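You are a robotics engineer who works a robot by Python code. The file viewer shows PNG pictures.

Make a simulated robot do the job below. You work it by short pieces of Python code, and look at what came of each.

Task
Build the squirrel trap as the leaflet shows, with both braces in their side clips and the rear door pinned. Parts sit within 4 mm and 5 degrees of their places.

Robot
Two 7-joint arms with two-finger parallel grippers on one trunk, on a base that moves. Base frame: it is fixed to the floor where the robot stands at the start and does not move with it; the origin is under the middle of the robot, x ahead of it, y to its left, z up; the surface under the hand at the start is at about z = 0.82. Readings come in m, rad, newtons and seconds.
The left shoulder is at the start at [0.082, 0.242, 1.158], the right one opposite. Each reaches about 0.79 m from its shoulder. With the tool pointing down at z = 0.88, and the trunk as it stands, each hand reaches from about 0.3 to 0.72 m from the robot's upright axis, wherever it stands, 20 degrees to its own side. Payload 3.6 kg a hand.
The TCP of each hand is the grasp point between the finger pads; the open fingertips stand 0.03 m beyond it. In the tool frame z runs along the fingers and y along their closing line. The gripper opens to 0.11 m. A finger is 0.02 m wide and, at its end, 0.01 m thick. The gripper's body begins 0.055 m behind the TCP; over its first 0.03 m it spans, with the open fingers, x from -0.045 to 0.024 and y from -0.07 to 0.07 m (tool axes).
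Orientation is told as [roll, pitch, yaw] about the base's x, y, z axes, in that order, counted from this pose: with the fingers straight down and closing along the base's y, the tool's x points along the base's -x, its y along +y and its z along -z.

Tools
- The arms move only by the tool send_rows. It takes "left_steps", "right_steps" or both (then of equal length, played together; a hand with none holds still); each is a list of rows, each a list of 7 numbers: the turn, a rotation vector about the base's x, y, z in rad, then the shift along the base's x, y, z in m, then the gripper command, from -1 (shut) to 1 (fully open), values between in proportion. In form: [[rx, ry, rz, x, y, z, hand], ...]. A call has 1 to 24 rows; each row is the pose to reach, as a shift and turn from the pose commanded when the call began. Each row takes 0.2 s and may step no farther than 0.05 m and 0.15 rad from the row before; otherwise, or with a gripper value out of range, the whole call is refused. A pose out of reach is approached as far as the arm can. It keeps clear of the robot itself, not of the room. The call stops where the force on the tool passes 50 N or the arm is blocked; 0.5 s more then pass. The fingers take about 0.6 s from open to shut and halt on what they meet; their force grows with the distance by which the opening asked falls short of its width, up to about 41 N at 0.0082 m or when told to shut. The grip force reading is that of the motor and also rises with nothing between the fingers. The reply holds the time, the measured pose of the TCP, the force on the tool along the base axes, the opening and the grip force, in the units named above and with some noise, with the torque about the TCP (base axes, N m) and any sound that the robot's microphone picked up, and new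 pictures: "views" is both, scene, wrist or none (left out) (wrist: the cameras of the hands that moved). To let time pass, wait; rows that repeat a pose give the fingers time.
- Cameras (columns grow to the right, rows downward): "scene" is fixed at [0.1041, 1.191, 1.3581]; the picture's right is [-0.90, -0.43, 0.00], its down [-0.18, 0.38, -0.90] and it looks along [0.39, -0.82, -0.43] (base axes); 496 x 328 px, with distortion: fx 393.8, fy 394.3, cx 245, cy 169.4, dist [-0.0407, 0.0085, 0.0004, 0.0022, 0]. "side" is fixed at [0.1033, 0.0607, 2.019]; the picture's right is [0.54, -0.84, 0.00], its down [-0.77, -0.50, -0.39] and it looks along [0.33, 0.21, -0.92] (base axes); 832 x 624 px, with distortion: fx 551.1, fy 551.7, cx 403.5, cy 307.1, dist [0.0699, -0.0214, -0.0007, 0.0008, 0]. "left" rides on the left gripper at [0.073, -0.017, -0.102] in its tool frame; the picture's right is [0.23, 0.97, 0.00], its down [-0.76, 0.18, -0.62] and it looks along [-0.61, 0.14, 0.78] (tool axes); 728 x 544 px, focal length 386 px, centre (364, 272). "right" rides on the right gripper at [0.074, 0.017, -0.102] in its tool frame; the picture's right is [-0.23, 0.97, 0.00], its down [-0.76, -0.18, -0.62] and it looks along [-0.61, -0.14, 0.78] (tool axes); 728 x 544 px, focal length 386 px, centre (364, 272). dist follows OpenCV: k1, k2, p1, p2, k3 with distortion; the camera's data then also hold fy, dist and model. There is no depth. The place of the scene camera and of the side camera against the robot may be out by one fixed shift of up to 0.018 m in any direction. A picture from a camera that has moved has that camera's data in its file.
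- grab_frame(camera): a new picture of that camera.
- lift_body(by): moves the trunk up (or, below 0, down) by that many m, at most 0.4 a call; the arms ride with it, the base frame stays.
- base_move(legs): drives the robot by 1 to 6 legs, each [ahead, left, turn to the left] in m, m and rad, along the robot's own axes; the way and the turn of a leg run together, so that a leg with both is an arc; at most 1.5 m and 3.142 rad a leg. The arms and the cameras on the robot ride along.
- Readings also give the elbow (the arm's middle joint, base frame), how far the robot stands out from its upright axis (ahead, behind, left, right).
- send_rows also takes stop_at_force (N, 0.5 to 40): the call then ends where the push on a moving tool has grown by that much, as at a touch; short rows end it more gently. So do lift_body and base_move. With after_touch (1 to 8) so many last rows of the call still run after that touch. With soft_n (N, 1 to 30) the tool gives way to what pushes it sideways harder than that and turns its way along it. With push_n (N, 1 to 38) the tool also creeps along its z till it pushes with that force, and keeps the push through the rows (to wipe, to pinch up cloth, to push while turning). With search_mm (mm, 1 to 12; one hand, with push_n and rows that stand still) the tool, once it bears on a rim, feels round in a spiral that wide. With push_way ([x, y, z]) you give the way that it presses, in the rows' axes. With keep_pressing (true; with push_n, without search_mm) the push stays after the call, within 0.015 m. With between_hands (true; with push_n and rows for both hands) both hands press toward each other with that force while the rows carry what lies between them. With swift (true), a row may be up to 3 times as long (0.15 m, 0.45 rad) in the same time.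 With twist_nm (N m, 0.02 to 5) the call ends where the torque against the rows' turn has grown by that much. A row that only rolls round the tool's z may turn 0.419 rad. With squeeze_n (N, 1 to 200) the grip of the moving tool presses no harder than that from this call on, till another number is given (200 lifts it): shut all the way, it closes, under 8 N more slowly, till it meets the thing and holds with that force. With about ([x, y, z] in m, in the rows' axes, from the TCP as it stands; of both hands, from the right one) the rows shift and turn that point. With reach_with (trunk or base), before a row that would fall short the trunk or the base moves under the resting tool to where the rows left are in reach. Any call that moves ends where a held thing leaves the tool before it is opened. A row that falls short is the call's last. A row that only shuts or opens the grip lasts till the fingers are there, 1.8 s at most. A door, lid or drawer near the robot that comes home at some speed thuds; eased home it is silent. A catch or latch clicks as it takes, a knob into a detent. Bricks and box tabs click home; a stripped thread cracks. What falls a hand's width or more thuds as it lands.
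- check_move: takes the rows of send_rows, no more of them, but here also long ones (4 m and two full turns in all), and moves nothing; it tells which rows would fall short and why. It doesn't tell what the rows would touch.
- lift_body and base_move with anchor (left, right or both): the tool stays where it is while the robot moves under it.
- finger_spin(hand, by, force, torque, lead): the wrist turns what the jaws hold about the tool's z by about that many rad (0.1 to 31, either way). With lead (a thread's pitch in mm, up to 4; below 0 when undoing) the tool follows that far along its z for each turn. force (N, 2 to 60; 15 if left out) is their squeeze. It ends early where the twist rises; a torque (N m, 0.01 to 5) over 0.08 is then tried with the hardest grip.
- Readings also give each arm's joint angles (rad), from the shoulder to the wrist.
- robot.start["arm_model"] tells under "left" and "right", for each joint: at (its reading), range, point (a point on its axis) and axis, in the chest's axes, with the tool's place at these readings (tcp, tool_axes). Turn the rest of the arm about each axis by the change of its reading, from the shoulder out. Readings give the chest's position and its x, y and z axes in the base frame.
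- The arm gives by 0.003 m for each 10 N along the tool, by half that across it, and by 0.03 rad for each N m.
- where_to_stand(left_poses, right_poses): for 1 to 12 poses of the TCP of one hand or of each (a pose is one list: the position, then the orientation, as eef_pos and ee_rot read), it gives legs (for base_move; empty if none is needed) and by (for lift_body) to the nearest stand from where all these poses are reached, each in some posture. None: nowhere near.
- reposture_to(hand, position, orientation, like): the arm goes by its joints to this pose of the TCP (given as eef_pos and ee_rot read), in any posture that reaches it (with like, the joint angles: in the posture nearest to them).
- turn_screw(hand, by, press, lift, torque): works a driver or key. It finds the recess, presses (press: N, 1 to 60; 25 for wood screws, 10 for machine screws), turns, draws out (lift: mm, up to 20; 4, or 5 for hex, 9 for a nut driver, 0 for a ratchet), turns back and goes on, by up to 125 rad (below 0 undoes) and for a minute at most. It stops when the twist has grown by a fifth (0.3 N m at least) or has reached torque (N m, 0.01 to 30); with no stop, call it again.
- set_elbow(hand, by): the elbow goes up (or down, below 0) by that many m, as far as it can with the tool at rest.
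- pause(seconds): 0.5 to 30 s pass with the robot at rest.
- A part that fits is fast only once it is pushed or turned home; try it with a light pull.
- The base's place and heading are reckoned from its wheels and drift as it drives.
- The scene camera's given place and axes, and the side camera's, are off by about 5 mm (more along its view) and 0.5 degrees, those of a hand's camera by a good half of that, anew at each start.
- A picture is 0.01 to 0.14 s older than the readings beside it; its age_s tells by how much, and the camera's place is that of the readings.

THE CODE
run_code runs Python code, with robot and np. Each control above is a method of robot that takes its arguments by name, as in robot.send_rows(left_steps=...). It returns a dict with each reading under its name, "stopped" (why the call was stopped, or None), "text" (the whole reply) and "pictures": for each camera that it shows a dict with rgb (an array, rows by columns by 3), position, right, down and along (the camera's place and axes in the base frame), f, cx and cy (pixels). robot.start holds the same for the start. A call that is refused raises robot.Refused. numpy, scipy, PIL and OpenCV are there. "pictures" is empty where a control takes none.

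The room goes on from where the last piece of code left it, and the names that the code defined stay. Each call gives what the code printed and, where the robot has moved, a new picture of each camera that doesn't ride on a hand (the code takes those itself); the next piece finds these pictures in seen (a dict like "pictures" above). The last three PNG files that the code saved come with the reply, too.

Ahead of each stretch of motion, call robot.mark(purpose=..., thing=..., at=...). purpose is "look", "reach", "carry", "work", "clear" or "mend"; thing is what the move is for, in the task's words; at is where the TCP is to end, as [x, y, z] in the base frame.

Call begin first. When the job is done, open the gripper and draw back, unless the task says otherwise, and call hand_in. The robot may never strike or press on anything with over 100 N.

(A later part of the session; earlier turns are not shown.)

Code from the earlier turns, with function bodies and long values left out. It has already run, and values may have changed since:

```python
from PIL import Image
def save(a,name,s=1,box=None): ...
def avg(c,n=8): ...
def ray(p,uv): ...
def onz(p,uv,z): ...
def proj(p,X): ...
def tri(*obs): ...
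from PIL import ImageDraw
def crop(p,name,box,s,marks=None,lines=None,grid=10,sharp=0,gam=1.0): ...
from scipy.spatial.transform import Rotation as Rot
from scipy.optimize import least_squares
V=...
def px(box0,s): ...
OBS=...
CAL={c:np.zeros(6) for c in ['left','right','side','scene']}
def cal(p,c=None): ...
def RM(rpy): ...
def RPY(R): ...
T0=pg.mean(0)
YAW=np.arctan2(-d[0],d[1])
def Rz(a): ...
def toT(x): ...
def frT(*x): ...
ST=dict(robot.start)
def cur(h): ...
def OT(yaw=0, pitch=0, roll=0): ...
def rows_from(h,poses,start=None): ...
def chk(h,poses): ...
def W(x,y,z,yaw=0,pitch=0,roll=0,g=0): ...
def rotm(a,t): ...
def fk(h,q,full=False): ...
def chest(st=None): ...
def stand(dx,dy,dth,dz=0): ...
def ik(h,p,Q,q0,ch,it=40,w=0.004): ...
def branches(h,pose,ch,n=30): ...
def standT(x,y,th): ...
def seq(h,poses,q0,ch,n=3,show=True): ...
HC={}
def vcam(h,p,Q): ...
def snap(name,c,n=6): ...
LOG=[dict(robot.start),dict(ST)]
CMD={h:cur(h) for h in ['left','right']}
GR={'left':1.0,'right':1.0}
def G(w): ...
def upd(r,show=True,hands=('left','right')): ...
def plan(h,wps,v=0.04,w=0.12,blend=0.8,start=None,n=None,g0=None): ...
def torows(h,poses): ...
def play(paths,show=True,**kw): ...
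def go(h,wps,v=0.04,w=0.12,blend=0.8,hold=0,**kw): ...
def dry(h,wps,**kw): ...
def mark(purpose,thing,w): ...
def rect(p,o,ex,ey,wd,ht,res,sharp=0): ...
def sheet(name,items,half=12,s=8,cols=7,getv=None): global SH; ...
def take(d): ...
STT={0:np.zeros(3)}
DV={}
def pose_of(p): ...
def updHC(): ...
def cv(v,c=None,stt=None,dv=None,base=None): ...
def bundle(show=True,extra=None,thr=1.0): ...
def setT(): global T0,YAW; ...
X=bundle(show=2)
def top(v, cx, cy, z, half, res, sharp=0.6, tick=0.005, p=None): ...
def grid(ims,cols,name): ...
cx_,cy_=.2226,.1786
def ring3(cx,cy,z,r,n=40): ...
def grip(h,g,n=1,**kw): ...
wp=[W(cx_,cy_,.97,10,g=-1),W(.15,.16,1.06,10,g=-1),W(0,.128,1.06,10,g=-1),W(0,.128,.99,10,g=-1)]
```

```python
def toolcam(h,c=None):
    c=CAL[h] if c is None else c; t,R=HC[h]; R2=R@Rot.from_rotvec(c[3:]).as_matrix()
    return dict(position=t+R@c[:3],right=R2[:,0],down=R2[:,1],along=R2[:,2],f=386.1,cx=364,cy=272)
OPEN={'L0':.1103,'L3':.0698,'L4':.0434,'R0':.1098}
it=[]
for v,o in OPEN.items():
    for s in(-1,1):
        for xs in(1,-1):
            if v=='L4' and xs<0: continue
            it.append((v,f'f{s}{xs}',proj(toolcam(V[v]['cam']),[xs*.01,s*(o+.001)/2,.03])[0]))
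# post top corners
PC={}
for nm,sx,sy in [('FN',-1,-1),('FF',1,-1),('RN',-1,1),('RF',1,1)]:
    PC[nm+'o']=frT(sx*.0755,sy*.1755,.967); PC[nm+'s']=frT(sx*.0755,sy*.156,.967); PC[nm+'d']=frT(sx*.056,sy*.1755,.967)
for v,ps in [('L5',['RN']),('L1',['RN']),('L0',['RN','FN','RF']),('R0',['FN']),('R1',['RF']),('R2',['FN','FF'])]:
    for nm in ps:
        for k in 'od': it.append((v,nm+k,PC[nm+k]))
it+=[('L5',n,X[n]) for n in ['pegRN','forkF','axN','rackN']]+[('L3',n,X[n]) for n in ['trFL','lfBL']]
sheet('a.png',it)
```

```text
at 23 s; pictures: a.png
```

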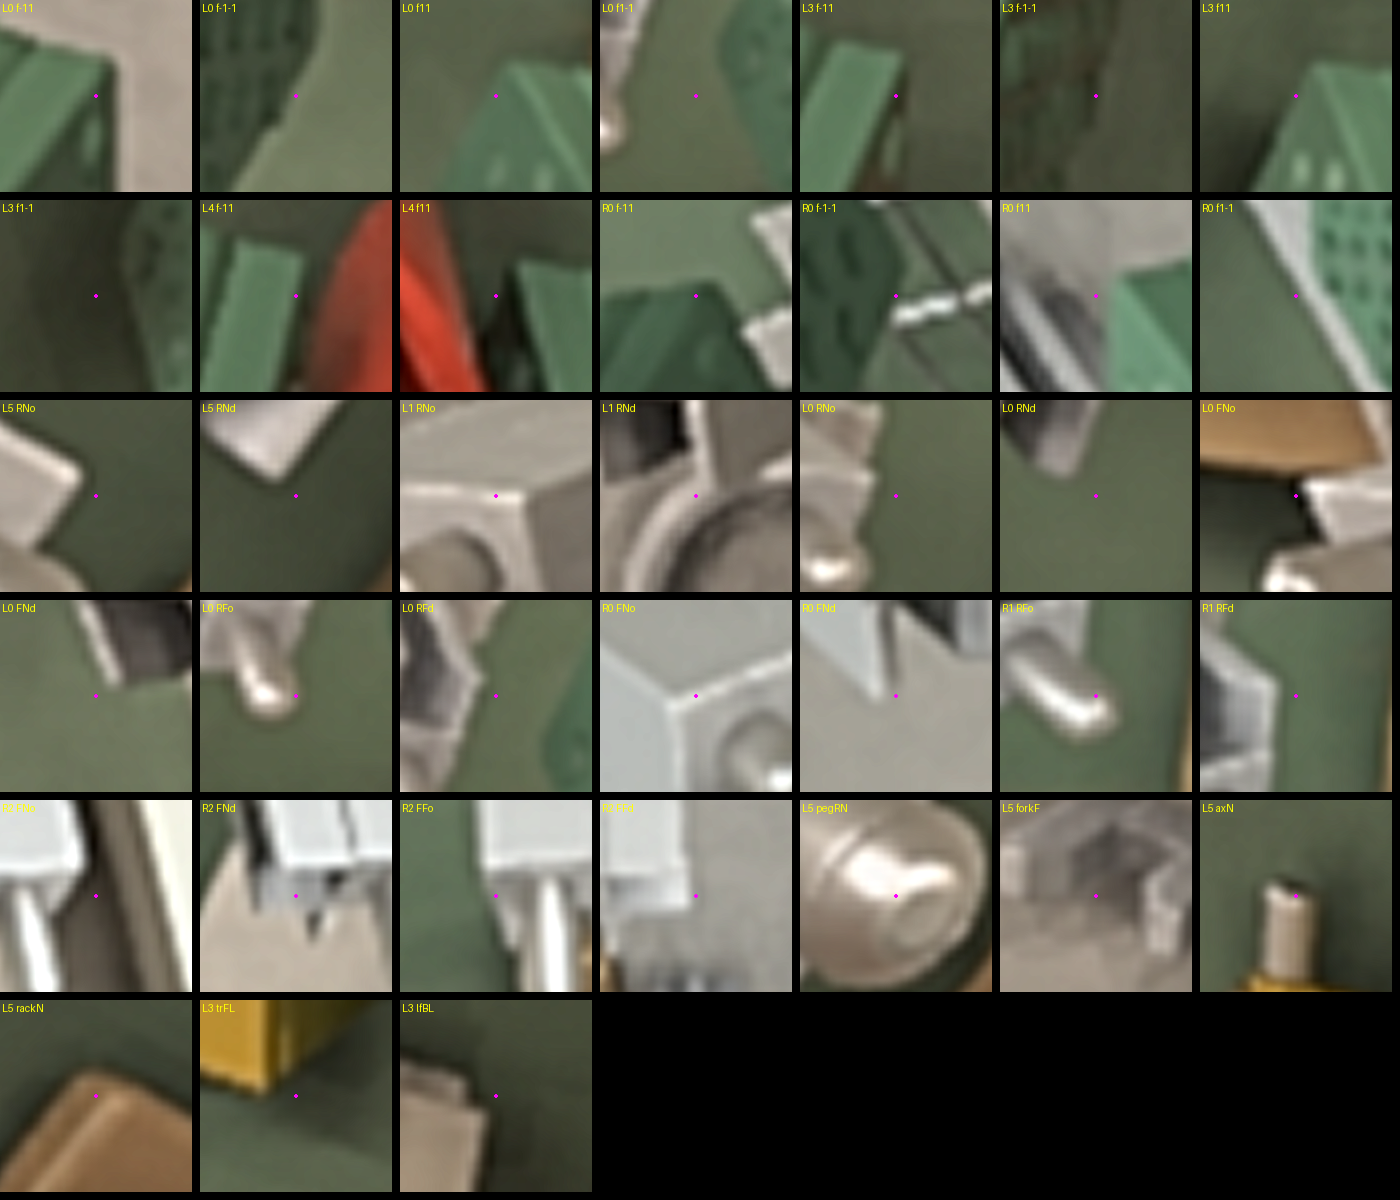

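```python
FOBS=[]
def takef(d):
    for (v,s,xs),(U,W_) in d.items():
        q,cx,cy,sc=SH[(v,f'f{s}{xs}')]; FOBS.append((V[v]['cam'],OPEN[v],s,xs,np.array([q[0]+(U-cx)/sc,q[1]+(W_-cy)/sc])))
takef({('L0',-1,1):(115,60),('L0',-1,-1):(320,38),('L0',1,1):(508,62),('L0',1,-1):(716,42),('L3',-1,1):(903,56),('L3',1,1):(1314,63),('L3',1,-1):(120,258),('L4',-1,1):(304,257),('L4',1,1):(517,259),
('R0',-1,1):(714,283),('R0',-1,-1):(908,268),('R0',1,1):(1112,277),('R0',1,-1):(1311,258)})
take({('L5','RNo'):(82,475),('L5','RNd'):(277,484),('L1','RNo'):(524,493),('L1','RNd'):(713,492),('L0','RNo'):(876,475),('L0','RNd'):(1072,478),('L0','FNo'):(1301,481),
('L0','FNd'):(111,686),('L0','RFd'):(483,678),('R0','FNo'):(671,702),('R0','FNd'):(876,703),('R1','RFd'):(1279,684),('R2','FNo'):(85,865),('R2','FNd'):(283,866),('R2','FFo'):(483,869),('R2','FFd'):(686,865),
('L5','pegRN'):(910,912),('L5','axN'):(1290,888),('L5','rackN'):(113,1090),('L3','trFL'):(266,1093),('L3','lfBL'):(487,1112)})
OBS['ring']['L5']=(361.7,108.5)
FP=np.array([.01,.03,.001])
def bundle(show=True,thr=1.0):
    global T0,YAW,FP,PP
    updHC()
    sym={}
    for nm,sx,sy in [('FN',-1,-1),('FF',1,-1),('RN',-1,1),('RF',1,1)]:
        sym['peg'+nm]=(sx,sy,0,1,2);sym[nm+'o']=(sx,sy,3,4,6);sym[nm+'d']=(sx,sy,5,4,6)
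    names=[n for n in OBS if len(OBS[n])>1 and n not in sym]; sn=[n for n in OBS if n in sym]; cams=list(CAL); sts=list(STT); alln=names+sn
    vs=[v for v in V if any(v in OBS[n] for n in alln)]; hv=[v for v in vs if V[v]['cam'] in('left','right')]
    B={v:pose_of(V[v]) for v in vs}; CV={v:cv(v) for v in vs}
    X0=[tri(*[(CV[v],uv) for v,uv in OBS[n].items()])[0] for n in names]
    x0=np.r_[np.concatenate([CAL[c] for c in cams]),np.concatenate([STT[s] for s in sts]),np.concatenate([DV.get(v,np.zeros(6)) for v in hv]),FP,T0[:2],YAW,PP,np.ravel(X0)]
    o1=24;o2=o1+3*len(sts);o3=o2+6*len(hv);o4=o3+13
    byv={v:([i for i,n in enumerate(alln) if v in OBS[n]],np.array([OBS[n][v] for n in alln if v in OBS[n]])) for v in vs}
    def un(x):
        t=x[o3+3:o3+6];pp=x[o3+6:o4]
        Xs=np.array([[sym[n][0]*pp[sym[n][2]],sym[n][1]*pp[sym[n][3]],pp[sym[n][4]]] for n in sn])@Rz(t[2]).T+[t[0],t[1],0]
        return {c:x[6*i:6*i+6] for i,c in enumerate(cams)},{s:x[o1+3*i:o1+3*i+3] for i,s in enumerate(sts)},{v:x[o2+6*i:o2+6*i+6] for i,v in enumerate(hv)},np.vstack([x[o4:].reshape(-1,3),Xs])
    def f(x):
        C,S_,D,Xp=un(x); r=[]; fp=x[o3:o3+3]
        for v,(idx,uv) in byv.items():
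            r.append(((proj(cv(v,C[V[v]['cam']],S_.get(V[v]['stand']),D.get(v,np.zeros(6)),B[v]),Xp[idx])-uv)/0.5).ravel())
        tc={h:toolcam(h,C[h]) for h in('left','right')}
        for h,o,s,xs,uv in FOBS: r.append((proj(tc[h],[xs*fp[0],s*(o+fp[2])/2,fp[1]])[0]-uv)/0.6)
        r=[np.concatenate(r)]; r[0]=np.sign(r[0])*np.sqrt(8*(np.sqrt(1+r[0]**2/4)-1))
        r.append((fp-[.01,.03,.0005])/[.001,.0007,.001])
        for c in cams:
            h=c in('left','right')
            r.append(C[c][:3]/(0.002 if h else 0.012)); r.append(C[c][3:]/(0.004 if h else 0.008))
        for s in sts: r.append(S_[s]/[.006,.006,.01])
        for v in hv: r.append(D[v]/[.0005,.0005,.0005,.0012,.0012,.0012])
        return np.concatenate(r)
    s=least_squares(f,x0,x_scale=0.001,max_nfev=10)
    C,S_,D,Xp=un(s.x); CAL.update(C);STT.update(S_);DV.update(D); Xn=dict(zip(alln,Xp))
    FP=s.x[o3:o3+3];T0=np.r_[s.x[o3+3:o3+5],0];YAW=s.x[o3+5];PP=s.x[o3+6:o4]
    cov=np.sqrt(np.diag(np.linalg.inv(s.jac.T@s.jac)))
    if show:
        for i,c in enumerate(cams): print(c,(CAL[c]*1000).round(1),'+-',(cov[6*i:6*i+6]*1000).round(1))
        print('T0',T0,'yaw',np.degrees(YAW).round(3),'+-',(cov[o3+3:o3+6]*1000).round(2),'PP',PP,'FP',FP)
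        print({k:(v*1000).round(1) for k,v in STT.items()},{k:(v*1000).round(1).tolist() for k,v in DV.items()} if show>1 else '')
        for j,n in enumerate(alln):
            res={v:np.round(proj(cv(v),Xn[n])[0]-uv,1).tolist() for v,uv in OBS[n].items()}
            bad={v:e for v,e in res.items() if max(map(abs,e))>thr}
            if show>1 or bad: print(n,toT(Xn[n]),'+-',(cov[o4+3*j:o4+3*j+3]*1000).round(1),bad)
    return Xn
PP=np.array([.07,.17,.977,.0755,.1755,.056,.965])
X=bundle(show=2)
def fitcircle(p,uvs,r,x0):
    def f(c): return [np.hypot(*(onz(p,uv,c[2])-c)[:2])-r for uv in uvs]
    return least_squares(f,x0).x
c=fitcircle(cv('L4'),[(306,232),(425.3,232),(365,180.8),(365,282.3),(320,198),(410,198)],.0219,frT(cx_,cy_,.848)); print('cup rim',toT(c),'tcp',toT(V['L4']['tcp'][0]))
```

```text
left [-1.   1.8 -2.2 -0.4  0.   2.7] +- [0.2 0.4 0.6 1.4 1.4 1.1]
right [ 1.7 -0.4 -1.3 -0.9 -1.4  0.8] +- [0.2 0.4 0.6 1.2 1.2 1. ]
side [ 8.1 14.2  0.5  3.5 -7.9 -2.1] +- [4.3 4.1 2.  3.2 3.4 1.3]
scene [9.9 2.1 4.7 2.7 5.8 7.5] +- [1.8 2.  2.  2.  1.7 2.4]
T0 [0.3986 0.3077 0.    ] yaw 6.897 +- [0.33 0.34 1.  ] PP [0.0701 0.1701 0.9785 0.0757 0.1755 0.0559 0.966 ] FP [0.0096 0.0303 0.0018]
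{0: array([ 0.4,  1.1, -0.3])} {'L0': [-0.1, -0.1, 0.3, 0.9, 1.8, -0.6], 'R0': [0.1, 0.1, 0.4, -0.1, -0.2, 0.5], 'L1': [-0.2, 0.0, -0.3, 0.1, -0.1, -0.9], 'R1': [0.7, 0.2, -0.0, 0.1, -1.1, -0.6], 'R2': [-0.2, -0.2, 0.4, -0.2, -0.3, 0.6], 'L2': [-0.1, -0.1, -0.4, -0.7, 0.5, 0.1], 'L3': [-0.1, 0.2, -0.2, -0.1, 0.2, 0.3], 'L5': [-0.1, -0.0, -0.1, 0.3, -1.7, 0.7]}
trNL [0.1472 0.0865 0.8304] +- [0.7 0.6 1.1] {}
trFL [0.2413 0.0865 0.8319] +- [0.6 0.4 0.9] {}
trNR [ 0.1475 -0.0017  0.8309] +- [1.  0.7 1.5] {}
trFR [ 0.2395 -0.0013  0.8336] +- [1.4 0.8 1.6] {}
axN [0.138  0.0004 0.8287] +- [0.6 0.5 0.9] {}
axF [ 0.2528 -0.      0.8287] +- [0.8 0.6 1.1] {}
tabL [0.1951 0.0515 0.8689] +- [0.8 0.6 1.1] {}
tabR [0.1958 0.0297 0.8688] +- [0.8 0.6 1.1] {'S': [1.2, 0.4]}
pinA [ 0.0606 -0.2601  0.838 ] +- [0.5 0.6 0.8] {}
pinB [ 0.0602 -0.3191  0.8396] +- [0.9 0.9 1.5] {}
pinC1 [-0.0989 -0.2605  0.8384] +- [0.6 0.7 1.3] {}
pinC2 [-0.099  -0.3189  0.838 ] +- [0.6 0.8 1.4] {}
sock1N [ 0.1187 -0.2626  0.8578] +- [0.5 0.6 0.8] {}
sock2N [ 0.118  -0.3164  0.8579] +- [1.1 0.9 1.5] {}
br1N [ 0.1189 -0.2652  0.9422] +- [0.5 0.5 0.7] {}
br1F [ 0.2799 -0.2647  0.942 ] +- [1.6 1.2 2.1] {}
br2F [ 0.28   -0.3143  0.9399] +- [1.7 1.3 2.2] {}
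bb1 [ 0.1054 -0.3346  0.825 ] +- [1.1 1.  1.7] {}
bb2 [ 0.1049 -0.2439  0.8248] +- [1.  0.8 1.5] {}
lfBR [ 0.2828 -0.2052  0.8241] +- [1.3 0.7 1.4] {}
lfBL [0.2796 0.2166 0.8231] +- [1.1 0.7 1.5] {}
lfTL [0.4299 0.2168 1.0853] +- [1.5 1.3 1.6] {}
lfTR [ 0.4343 -0.2034  1.083 ] +- [1.9 1.3 2. ] {}
ring [-0.0014  0.1276  0.8325] +- [0.5 0.5 1.2] {'L5': [0.1, 2.8]}
cup [0.2232 0.1783 0.8478] +- [0.8 0.5 1.3] {'L0': [0.0, -1.1]}
forkF [ 0.0509 -0.0003  0.8404] +- [0.5 0.5 0.9] {'L0': [-0.9, 1.4]}
forkN [-0.0506 -0.0004  0.8406] +- [0.5 0.5 1.3] {}
rackN [-0.079   0.2751  0.8266] +- [0.5 0.6 1. ] {}
rackF [0.2783 0.2754 0.8282] +- [1.3 0.9 1.8] {}
p1N [-0.0623  0.3075  0.9664] +- [0.5 0.5 0.9] {'L0': [0.1, 1.3]}
p1F [0.2633 0.3079 0.9681] +- [1.3 1.1 1.5] {}
p2F [0.2639 0.3895 0.9674] +- [0.9 1.1 1.1] {}
gdN [0.1276 0.4683 0.9687] +- [0.8 0.9 1. ] {}
gdF [0.254  0.4694 0.9676] +- [1.3 1.2 1.5] {}
rdF [0.073  0.4692 0.9685] +- [1.  1.1 1.3] {}
rdN [-0.0525  0.468   0.9684] +- [0.6 0.9 1.2] {}
blkRN [-0.0995  0.1997  0.8291] +- [0.6 0.7 1.4] {}
blkFN2 [-0.0456 -0.1999  0.8285] +- [ 3.5  1.8 14.1] {}
roofA [ 0.0234 -0.4881  0.8189] +- [2.1 2.1 4.5] {}
roofB [ 0.0203 -0.6248  0.8259] +- [1.8 2.5 3.4] {}
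pegFN [-0.0701 -0.1701  0.9785] +- [] {'R0': [1.5, 0.9]}
pegRN [-0.0701  0.1701  0.9785] +- [] {'L1': [1.3, -0.2], 'R1': [-0.3, 1.2], 'L5': [-0.1, -1.2]}
pegRF [0.0701 0.1701 0.9785] +- [] {}
pegFF [ 0.0701 -0.1701  0.9785] +- [] {'L0': [-0.6, 1.7]}
RNo [-0.0757  0.1755  0.966 ] +- [] {'L1': [-1.1, -0.0]}
RNd [-0.0559  0.1755  0.966 ] +- [] {}
FNo [-0.0757 -0.1755  0.966 ] +- [] {}
FNd [-0.0559 -0.1755  0.966 ] +- [] {}
RFd [0.0559 0.1755 0.966 ] +- [] {}
FFo [ 0.0757 -0.1755  0.966 ] +- [] {}
FFd [ 0.0559 -0.1755  0.966 ] +- [] {}
cup rim [0.2229 0.1803 0.8483] tcp [0.221  0.1793 0.863 ]
at 23 s; pictures: none, as the robot has not moved
```

```python
tc=toolcam('left')
c=fitcircle(tc,[(306,232),(425.3,232),(365,180.8),(365,282.3),(320,198),(410,198)],.0219,np.array([0,0,.015])); print('cup in tool',c)
def off(h,n=6):
    d=[np.array(l[h+'_eef_pos'])-l[h+'_cmd'][0] for l in LOG if h+'_cmd' in l and not l['stopped']][-n:]
    return np.mean(d,0)@Rz(YAW)
print(off('left'))
px_,py_=-.0018,.1274
r=go('left',[W(px_,py_,.96,10,g=-1),W(px_,py_,.884,10,g=-1)],v=.025)
r=go('left',[W(px_,py_,.863,10,g=-1)],v=.004,stop_at_force=4)
snap('L6','left');snap('R6','right')
crop(cv('L6'),'a.png',(200,60,560,330),4,grid=20)
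crop(cv('R6'),'b.png',(280,170,440,300),7,grid=10,lines=[ring3(0,.128,.824,.022),ring3(0,.128,.852,.022)])
```

```text
cup in tool [-0.0019  0.0004  0.0147]
[ 0.      0.0005 -0.    ]
t 24.1 stopped: None
  left T [-0.0018  0.1288  0.8834] rpy [-0.11  0.17 10.18] F [0.3, 0.0, -0.7] M [-0.02, 0.01, -0.01] open 0.0434 grip 12.2 q [1.588, 0.812, -1.674, 2.126, 1.895, -1.735, 2.159]
  > left joints allow a turn about the tool's z of: [5.585, -0.873]
  meas-cmd mm [ 0.   1.4 -0.6] deg [-0.14  0.15  0.18]
t 26.1 stopped: stopped in row 7 (left hand): the force on the tool changed by as much as was asked; the commanded pose now lies on the row's line, as far along as the tool got
  left T [-0.0023  0.1271  0.8661] rpy [-0.11  0.06 10.23] F [-0.1, 0.6, 2.0] M [0.01, -0.03, 0.04] open 0.0434 grip 12.2 q [1.545, 0.803, -1.682, 2.107, 1.838, -1.707, 2.147]
  > left joints allow a turn about the tool's z of: [5.236, -0.873]
  > stopped in row 7 (left hand): the force on the tool changed by as much as was asked; the commanded pose now lies on the row's line, as far along as the tool got
  meas-cmd mm [0. 0. 0.] deg [0. 0. 0.]
L6 cam in tool [ 0.0736 -0.0156 -0.1018]
R6 cam in tool [ 0.0723  0.0162 -0.1018]
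at 26 s; pictures: scene, side, a.png, b.png
```

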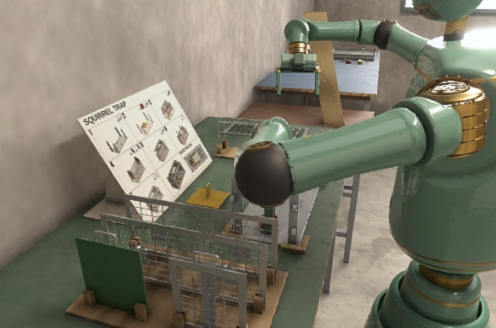

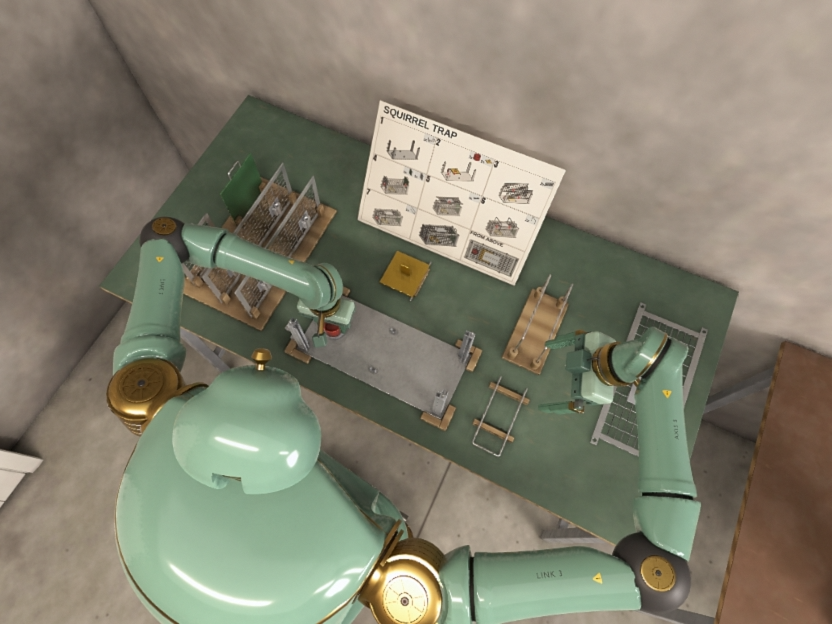

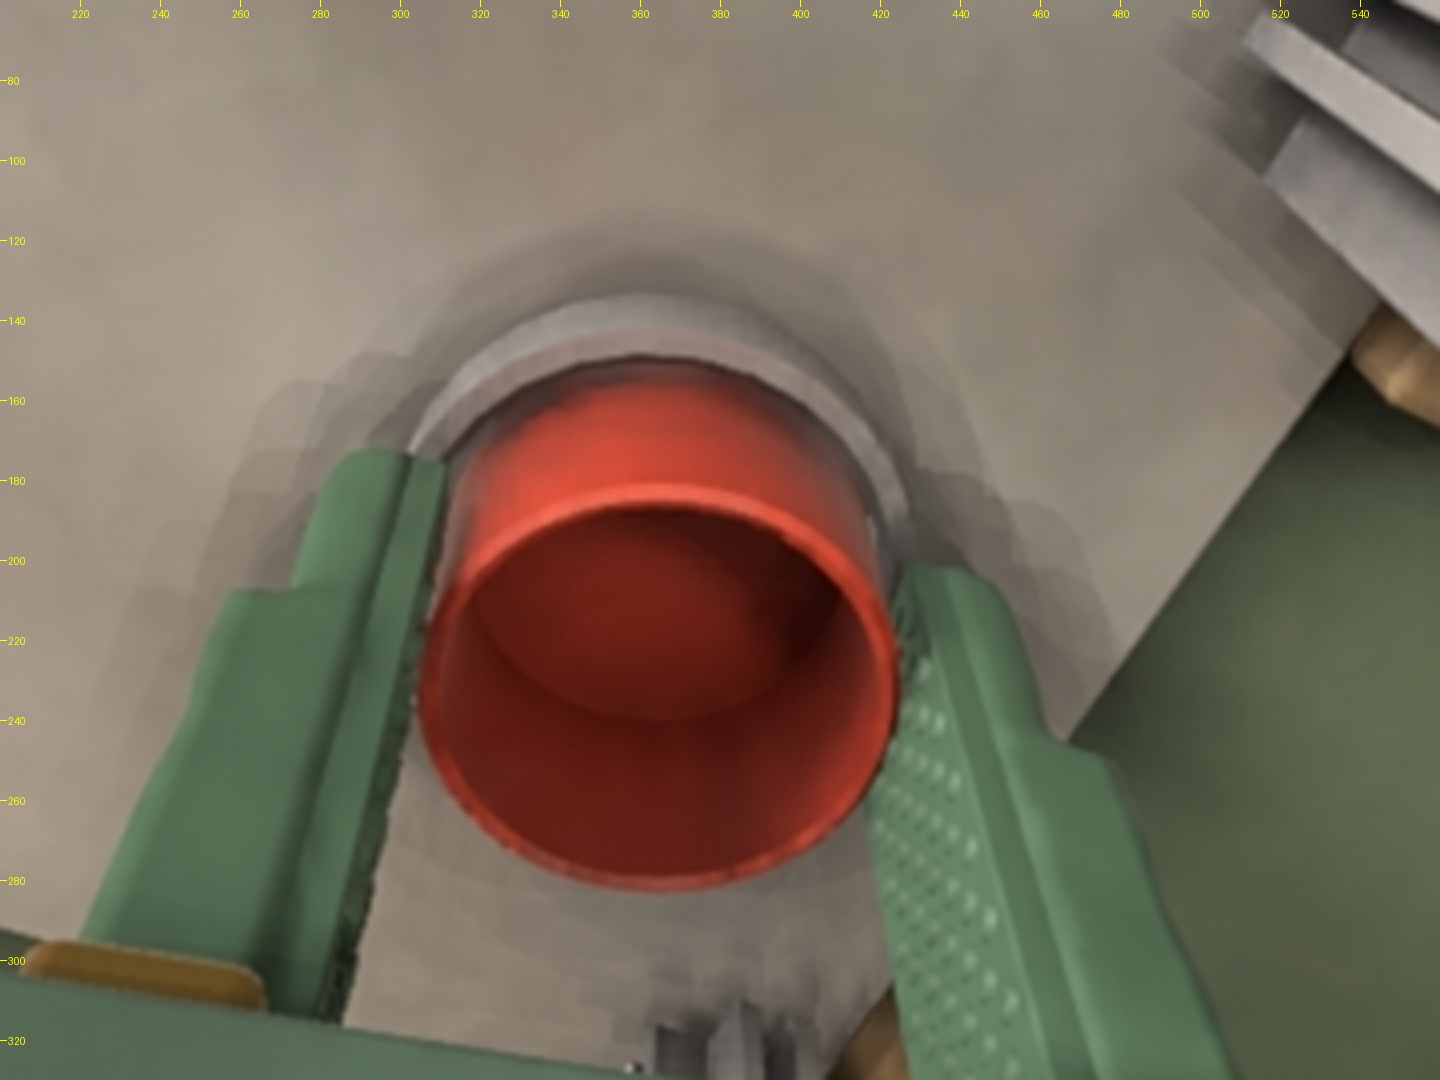

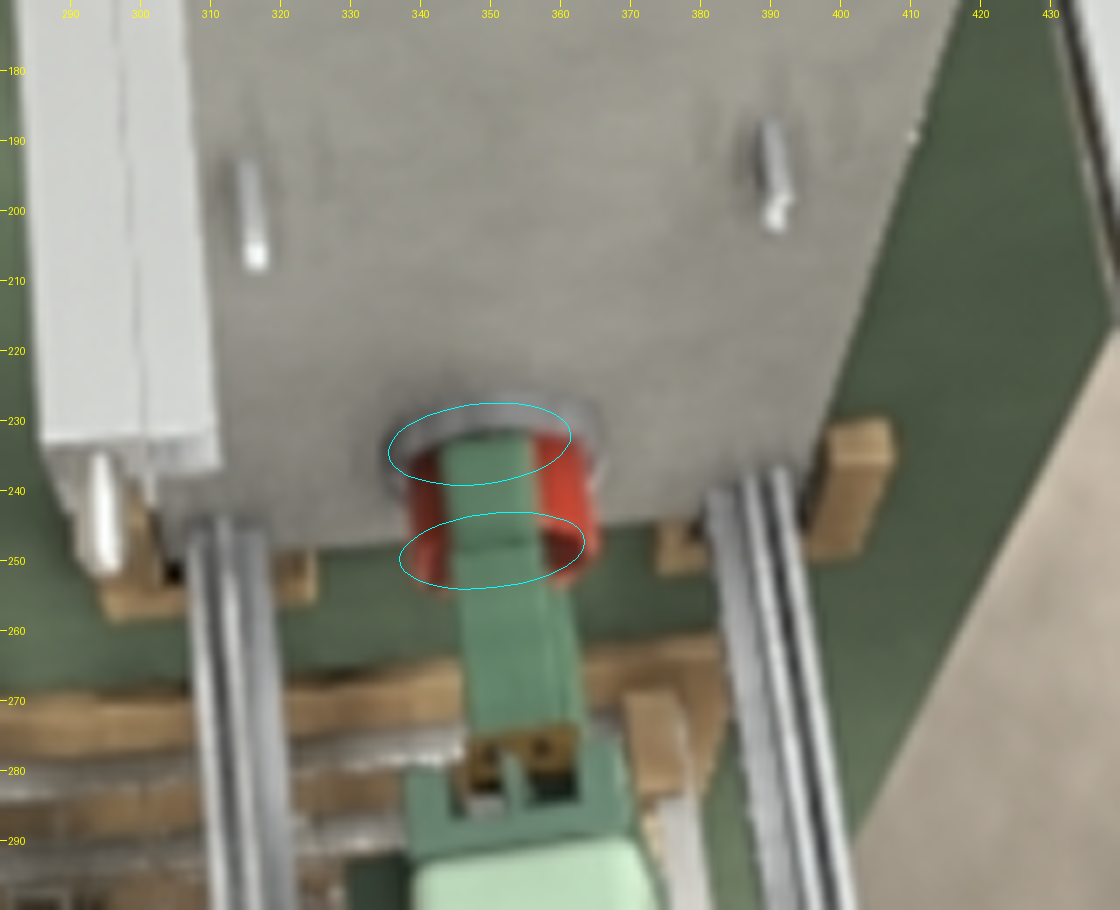

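```python
CMD['left']=(frT(px_,py_,.8659),OT(10))
def play(paths,show=True,**kw):
    N=max(len(p) for p in paths.values())
    paths={h:p+[p[-1]]*(N-len(p)) for h,p in paths.items()}
    nc=int(np.ceil(N/24)); cuts=np.linspace(0,N,nc+1).round().astype(int)
    for a,b in zip(cuts[:-1],cuts[1:]):
        r=robot.send_rows(**{h+'_steps':torows(h,p[a:b]) for h,p in paths.items()},**kw)
        upd(r,show and (b==N or r['stopped'] is not None),tuple(paths))
        for h,p in paths.items():
            GR[h]=p[b-1][2]
            if kw.get('push_n') or kw.get('soft_n'): CMD[h]=cur(h)
            elif r['stopped']:
                pl=[CMD[h]]+[x[:2] for x in p[a:b]]; m=cur(h)[0]; best=(9,None)
                for (pa,Qa),(pb,Qb) in zip(pl[:-1],pl[1:]):
                    d=pb-pa; s=np.clip((m-pa)@d/max(d@d,1e-12),0,1); e=np.linalg.norm(pa+s*d-m)
                    if e<best[0]: best=(e,(pa+s*d,Rot.from_rotvec(s*Rot.from_matrix(Qb@Qa.T).as_rotvec()).as_matrix()@Qa))
                CMD[h]=best[1] if best[0]<.003 else cur(h)
            else: CMD[h]=p[b-1][:2]
            LOG[-1][h+'_cmd']=CMD[h]
        if r['stopped']: break
    if show:
        for h in paths:
            p,Q=cur(h); print('  meas-cmd mm',((p-CMD[h][0])@Rz(YAW)*1000).round(1),'deg',np.degrees(Rz(-YAW)@Rot.from_matrix(Q@CMD[h][1].T).as_rotvec()).round(2))
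    return r
mark('clear','bait cup',W(0,.128,1.02))
r=grip('left',G(.062),squeeze_n=200)
tx,ty=.1954,.0404
wp=[W(px_,py_,1.03,10,g=G(.062)),W(.1,.06,1.05,-40,g=G(.05)),W(tx,ty,.98,-90,g=G(.04)),W(tx,ty,.93,-90,g=G(.035))]
dry('left',wp)
mark('reach','treadle',W(tx,ty,.871))
r=go('left',wp,w=.13)
snap('L7','left')
it=[('L7',n,X[n]) for n in ['trNL','trFL','trNR','trFR','axN','axF','tabL','tabR','lfBR','forkF','sock1N','br1N','pinA','pegFF']]
sheet('b.png',it)
crop(cv('L7'),'a.png',(0,0,728,400),2,grid=20,marks=[X[n] for n in ['trNL','trFL','axN','axF','tabL','tabR']])
```

```text
t 26.7 stopped: None
  left T [-0.0017  0.1267  0.867 ] rpy [ 0.    0.17 10.18] F [-0.1, -0.3, -0.6] M [0.02, -0.02, -0.03] open 0.0623 grip 0.1 q [1.545, 0.803, -1.682, 2.105, 1.838, -1.707, 2.145]
  > left joints allow a turn about the tool's z of: [5.236, -0.873]
  meas-cmd mm [ 0.1 -0.7  1.1] deg [-0.03  0.17  0.18]
22 rows; every row is in reach
t 32.2 stopped: None
  left T [0.1957 0.0401 0.9304] rpy [ -0.17   0.29 -90.15] F [-0.2, -0.5, -0.3] M [-0.02, 0.02, -0.01] open 0.0346 grip 0.1 q [1.454, 0.202, -1.096, 1.028, 1.883, -2.197, 0.031]
  > left joints allow a turn about the tool's z of: [3.142, -3.142]
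  meas-cmd mm [ 0.3 -0.3  0.4] deg [ 0.29  0.17 -0.15]
L7 cam in tool [ 0.0736 -0.0169 -0.1019]
at 32 s; pictures: scene, side, b.png, a.png
```

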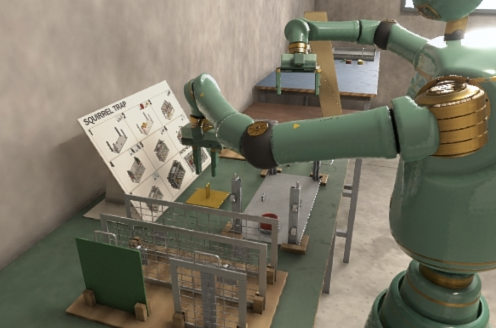

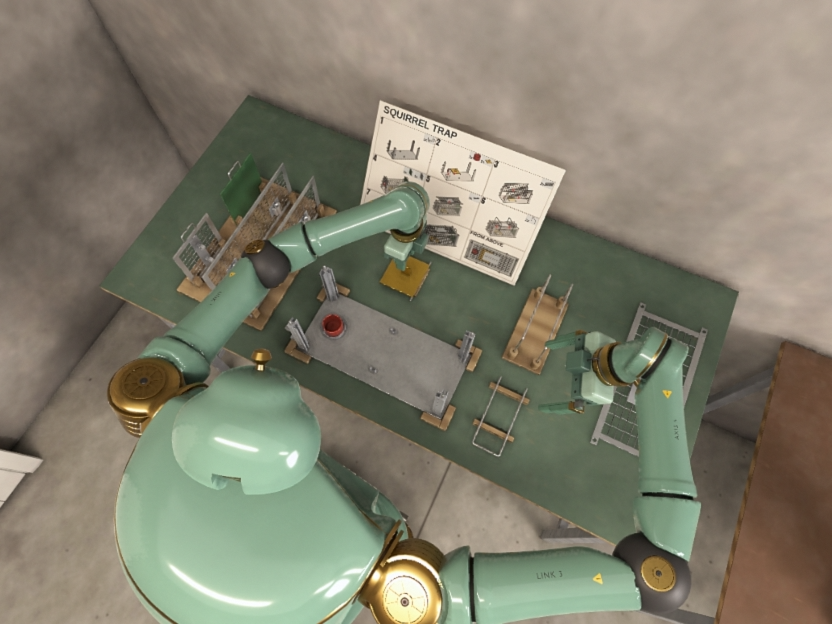

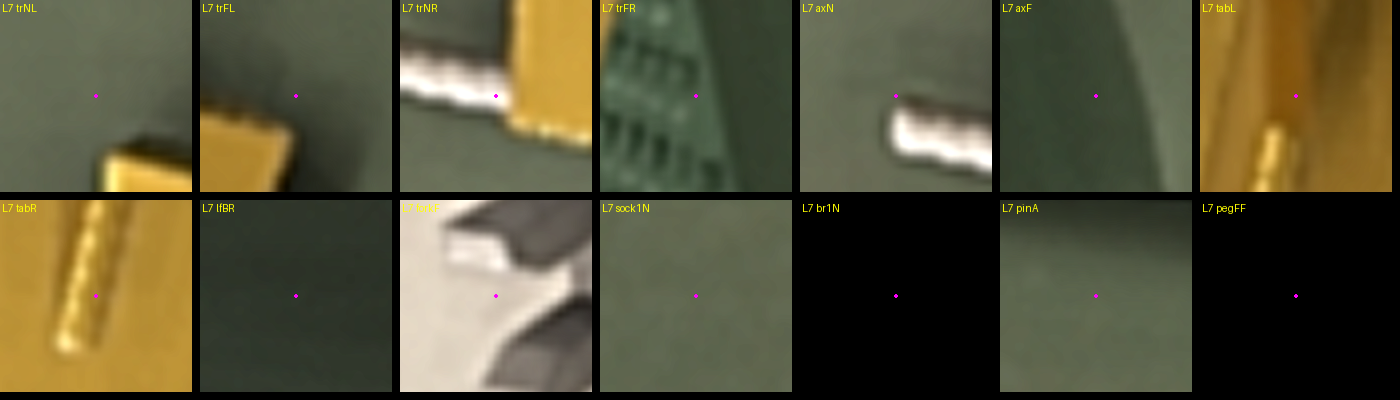

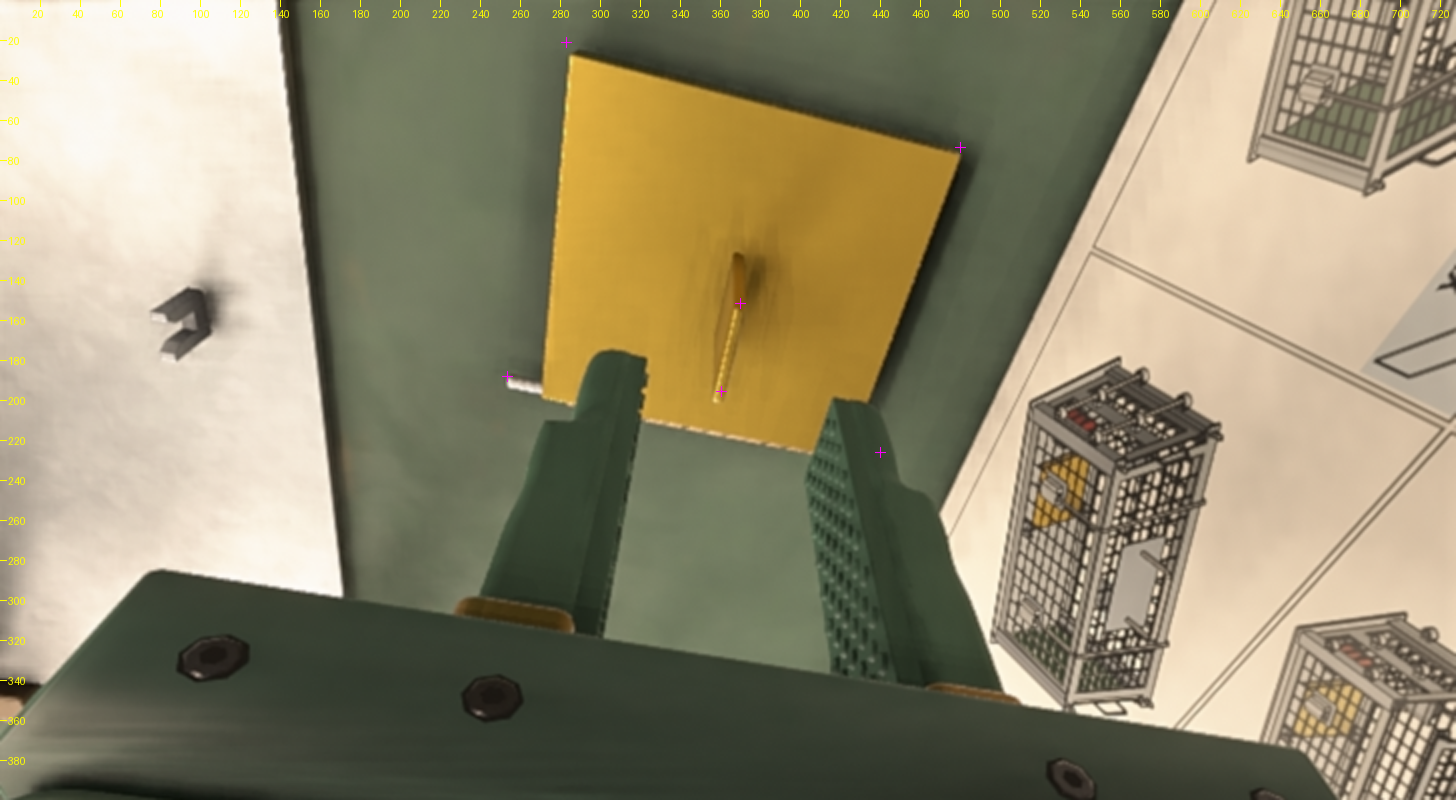

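```python
take({('L7','trNL'):(104,154),('L7','trFL'):(294,130),('L7','trNR'):(506,128),('L7','axN'):(893,128),('L7','tabL'):(1283,124),('L7','tabR'):(74,352)})
OBS['forkF']['L7']=(82,168.7)
del OBS['ring']['L5']; del OBS['forkF']['L0']
X=bundle(show=1)
for n in ['trNL','trFL','trNR','axN','axF','tabL','tabR','forkF','forkN']: print(n,toT(X[n]))
print({k:(v*1000).round(1).tolist() for k,v in DV.items()})
```

```text
left [-0.9  1.5 -2.4  0.4 -0.8  2.4] +- [0.2 0.4 0.6 1.3 1.3 1. ]
right [ 1.6 -0.7 -1.6 -1.3 -1.7  0.8] +- [0.2 0.4 0.6 1.2 1.2 1. ]
side [ 8.1 14.3  0.7  3.4 -7.6 -2.2] +- [4.3 4.  1.9 3.2 3.3 1.3]
scene [10.1  2.6  5.3  3.5  5.9  7.7] +- [1.7 2.  1.9 2.  1.7 2.4]
T0 [0.3986 0.3073 0.    ] yaw 6.903 +- [0.3  0.3  0.99] PP [0.0701 0.17   0.9786 0.0758 0.1754 0.0559 0.9661] FP [0.0096 0.0304 0.0018]
{0: array([ 0.4,  0.8, -0.2])} 
tabR [0.1948 0.0289 0.8704] +- [0.4 0.4 0.8] {'S': [1.3, 0.6]}
br1N [ 0.1188 -0.2652  0.9424] +- [0.5 0.5 0.7] {'R2': [-1.1, 0.6]}
cup [0.223  0.1782 0.8482] +- [0.8 0.5 1.3] {'L0': [0.1, -1.1]}
p1N [-0.0622  0.3076  0.9663] +- [0.5 0.5 0.9] {'L0': [0.1, 1.3]}
pegFN [-0.0701 -0.17    0.9786] +- [] {'R0': [1.5, 0.9]}
pegRN [-0.0701  0.17    0.9786] +- [] {'L1': [1.2, -0.2]}
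pegFF [ 0.0701 -0.17    0.9786] +- [] {'L0': [-0.5, 1.7]}
RNo [-0.0758  0.1754  0.9661] +- [] {'L1': [-1.1, -0.1]}
trNL [0.1476 0.0858 0.8305]
trFL [0.2414 0.0865 0.8318]
trNR [ 0.1481 -0.0018  0.8309]
axN [0.1378 0.0002 0.829 ]
axF [ 0.2528 -0.0001  0.8289]
tabL [0.1946 0.0516 0.8691]
tabR [0.1948 0.0289 0.8704]
forkF [ 0.0509 -0.0005  0.841 ]
forkN [-0.0507 -0.0004  0.8412]
{'L0': [-0.1, -0.1, 0.3, 1.4, 1.4, -0.6], 'R0': [0.1, 0.1, 0.4, -0.1, -0.3, 0.5], 'L1': [-0.1, -0.0, -0.2, -0.0, -0.6, -0.7], 'R1': [0.8, 0.0, -0.1, -0.2, -1.3, -0.9], 'R2': [-0.3, -0.2, 0.4, -0.3, -0.3, 0.8], 'L2': [-0.1, -0.1, -0.3, -0.6, 0.4, 0.2], 'L3': [0.0, 0.1, -0.2, -0.1, 0.1, 0.3], 'L5': [-0.1, -0.2, -0.1, -0.2, -1.2, 0.4], 'L7': [-0.3, 0.5, -0.2, 0.7, 0.5, -0.1]}
at 32 s; pictures: none, as the robot has not moved
```

```python
tx,ty=.1946,.0402
r=go('left',[W(tx,ty,.872,-90,g=G(.025))],v=.025)
r=grip('left',-1,squeeze_n=30)
snap('L8','left')
if ST['left_opening']<.006:
    mark('carry','treadle',W(0,ty,.875))
    r=go('left',[W(tx,ty,.925,-90,g=-1),W(0,ty,.925,-90,g=-1),W(0,ty,.892,-90,g=-1)],v=.035,blend=.6)
    snap('L9','left');snap('R9','right')
    crop(cv('L9'),'a.png',(160,60,600,340),3.5 if 0 else 3,grid=20,marks=frT([[-.051,0,.841],[.051,0,.841],[-.0575,0,.849],[.0575,0,.849]]))
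crop(cv('L8'),'b.png',(160,60,600,340),3,grid=20,marks=[X[n] for n in ['trNL','trFL','axN','axF']])
```

```text
t 33.7 stopped: None
  left T [0.1952 0.0401 0.8722] rpy [ -0.17   0.   -90.1 ] F [0.3, -0.1, -0.5] M [0.01, 0.01, 0.01] open 0.0255 grip 0.1 q [1.354, 0.185, -1.096, 0.981, 1.721, -2.046, -0.093]
  > left joints allow a turn about the tool's z of: [2.793, -3.142]
  meas-cmd mm [ 0.6 -0.1  0.2] deg [ 0.    0.17 -0.1 ]
t 34.7 stopped: None
  left T [0.1951 0.0406 0.8721] rpy [ -0.17   0.   -90.1 ] F [-0.5, -0.2, -0.4] M [0.05, -0.05, 0.02] open 0.0028 grip 37.9 q [1.354, 0.187, -1.096, 0.981, 1.721, -2.046, -0.093]
  > left joints allow a turn about the tool's z of: [2.793, -3.142]
  meas-cmd mm [0.5 0.4 0.1] deg [ 0.    0.17 -0.1 ]
L8 cam in tool [ 0.074  -0.0179 -0.1008]
t 37.2 stopped: None
  left T [-0.0003  0.0401  0.892 ] rpy [ -0.17   0.   -90.1 ] F [-0.4, -0.8, -1.6] M [-0.02, 0.0, -0.01] open 0.0027 grip 25.2 q [1.304, 0.499, -1.304, 1.977, 2.004, -2.19, 0.71]
  > left joints allow a turn about the tool's z of: [4.014, -2.443]
  meas-cmd mm [-0.3 -0.1 -0. ] deg [ 0.    0.17 -0.1 ]
L9 cam in tool [ 0.0746 -0.0168 -0.1037]
R9 cam in tool [ 0.0723  0.0162 -0.1018]
at 37 s; pictures: scene, side, a.png, b.png
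```

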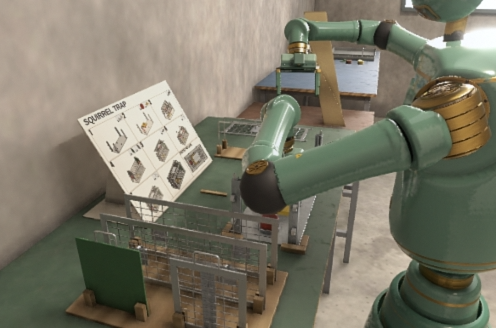

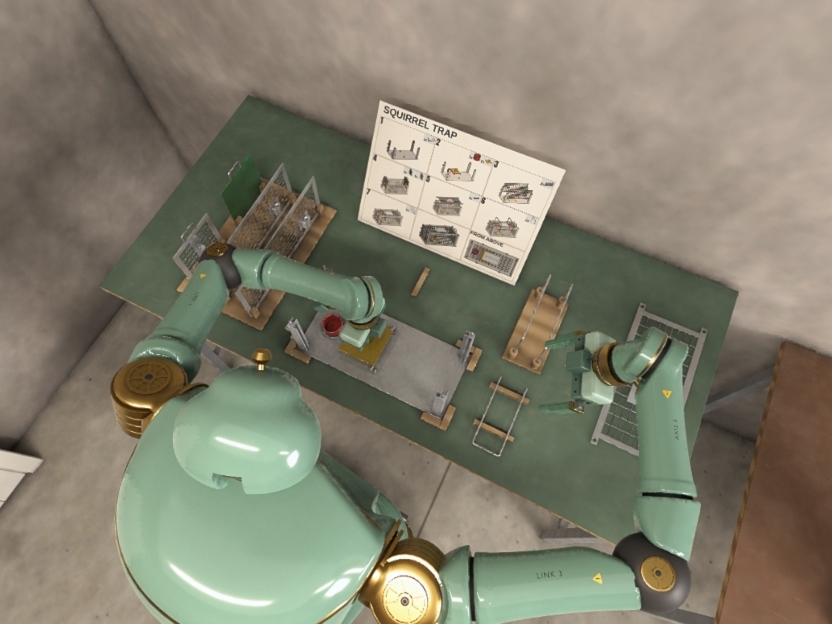

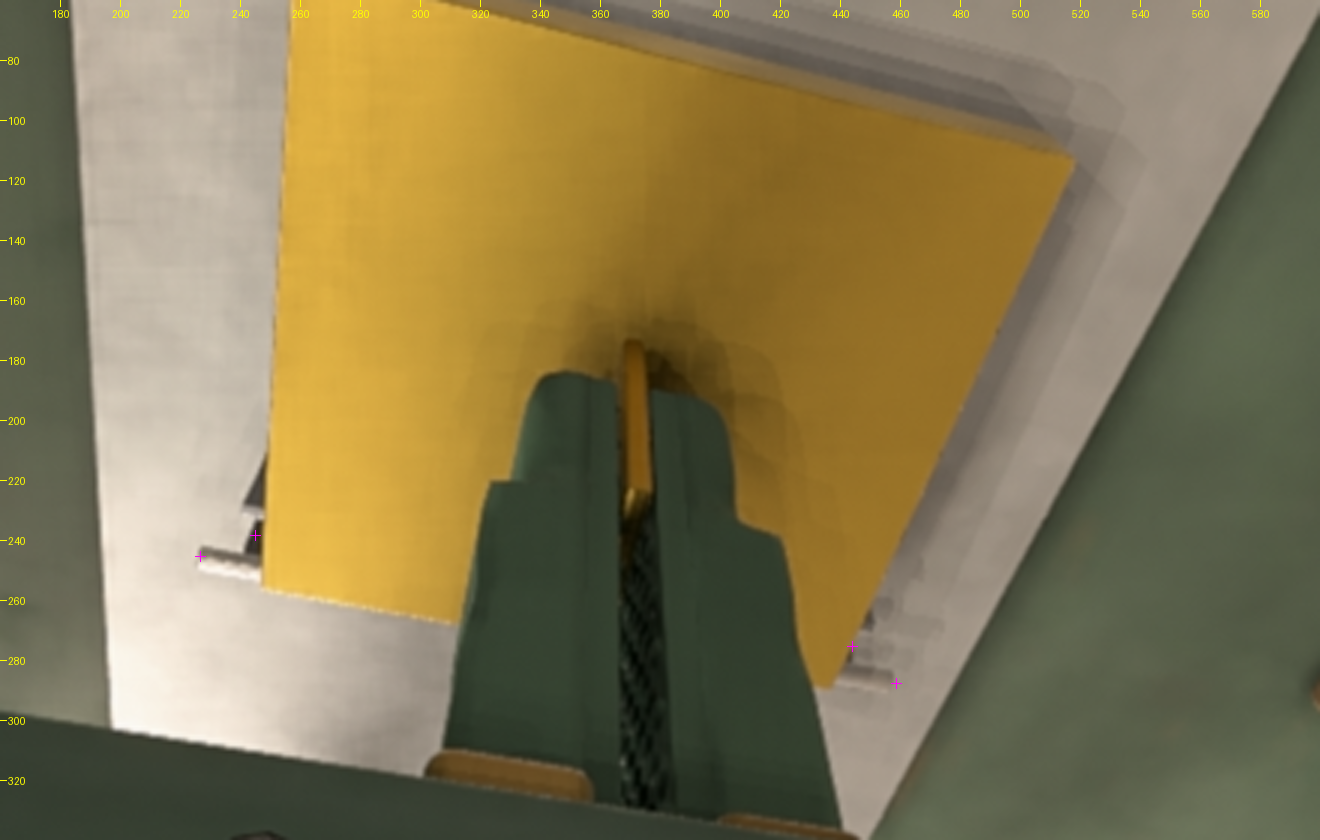

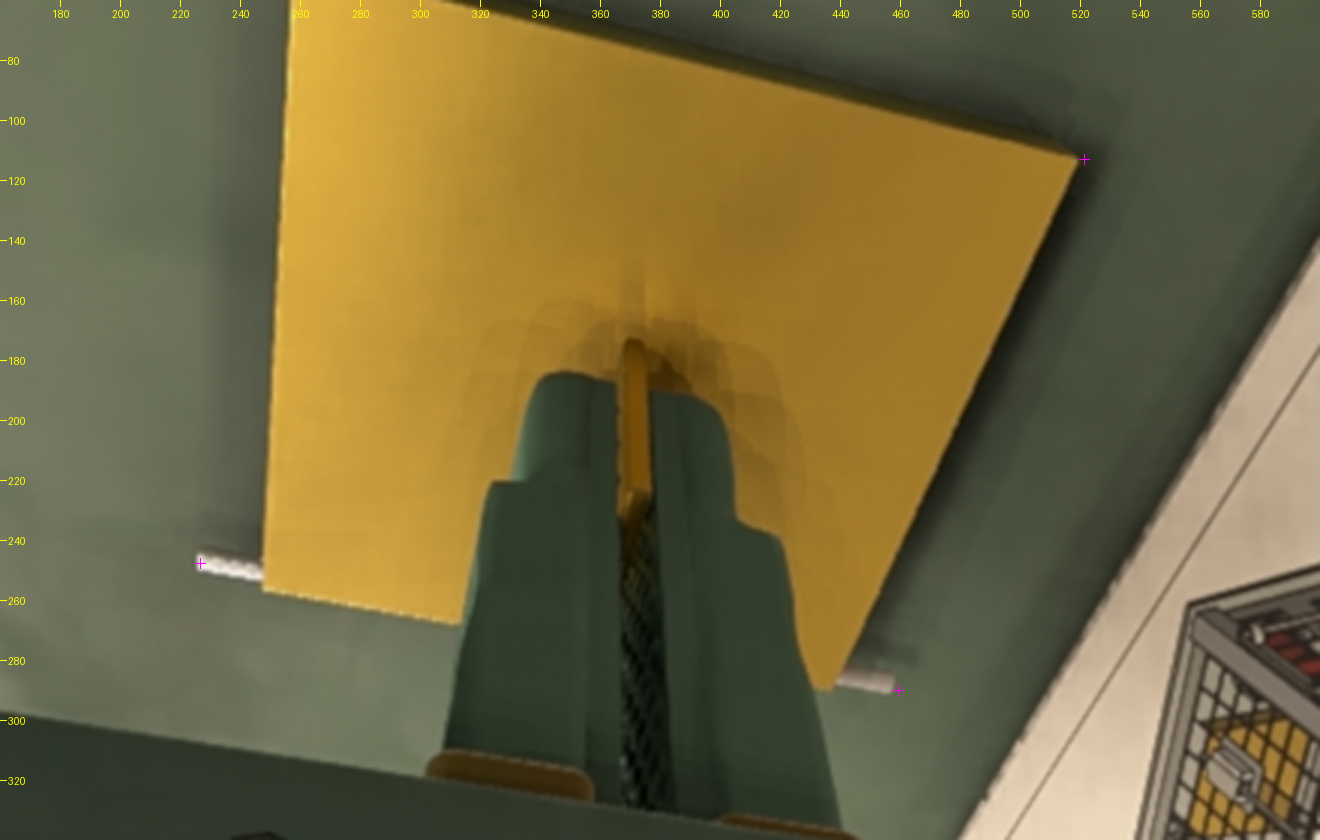

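```python
r=go('left',[W(0,ty,.868,-90,g=-1)],v=.004,stop_at_force=4)
snap('L10','left');snap('R10','right')
crop(cv('L10'),'a.png',(200,180,500,320),5,grid=20,marks=frT([[-.051,0,.841],[.051,0,.841]]))
crop(cv('R10'),'b.png',(290,160,430,260),9,grid=10)
```

```text
t 39.2 stopped: stopped in row 8 (left hand): the force on the tool changed by as much as was asked; the commanded pose now lies on the row's line, as far along as the tool got
  left T [0.0002 0.0421 0.8763] rpy [ -0.17   0.   -89.98] F [0.2, -0.6, -1.9] M [0.0, -0.03, 0.01] open 0.0027 grip 24.4 q [1.236, 0.492, -1.283, 1.958, 1.941, -2.192, 0.679]
  > left joints allow a turn about the tool's z of: [4.014, -2.443]
  > the left forearm leant on something, up to 12 N
  > stopped in row 8 (left hand): the force on the tool changed by as much as was asked; the commanded pose now lies on the row's line, as far along as the tool got
  meas-cmd mm [0.2 1.9 0. ] deg [-0.    0.17  0.02]
L10 cam in tool [ 0.073  -0.0168 -0.1013]
R10 cam in tool [ 0.0723  0.0162 -0.1018]
at 39 s; pictures: scene, side, a.png, b.png
```

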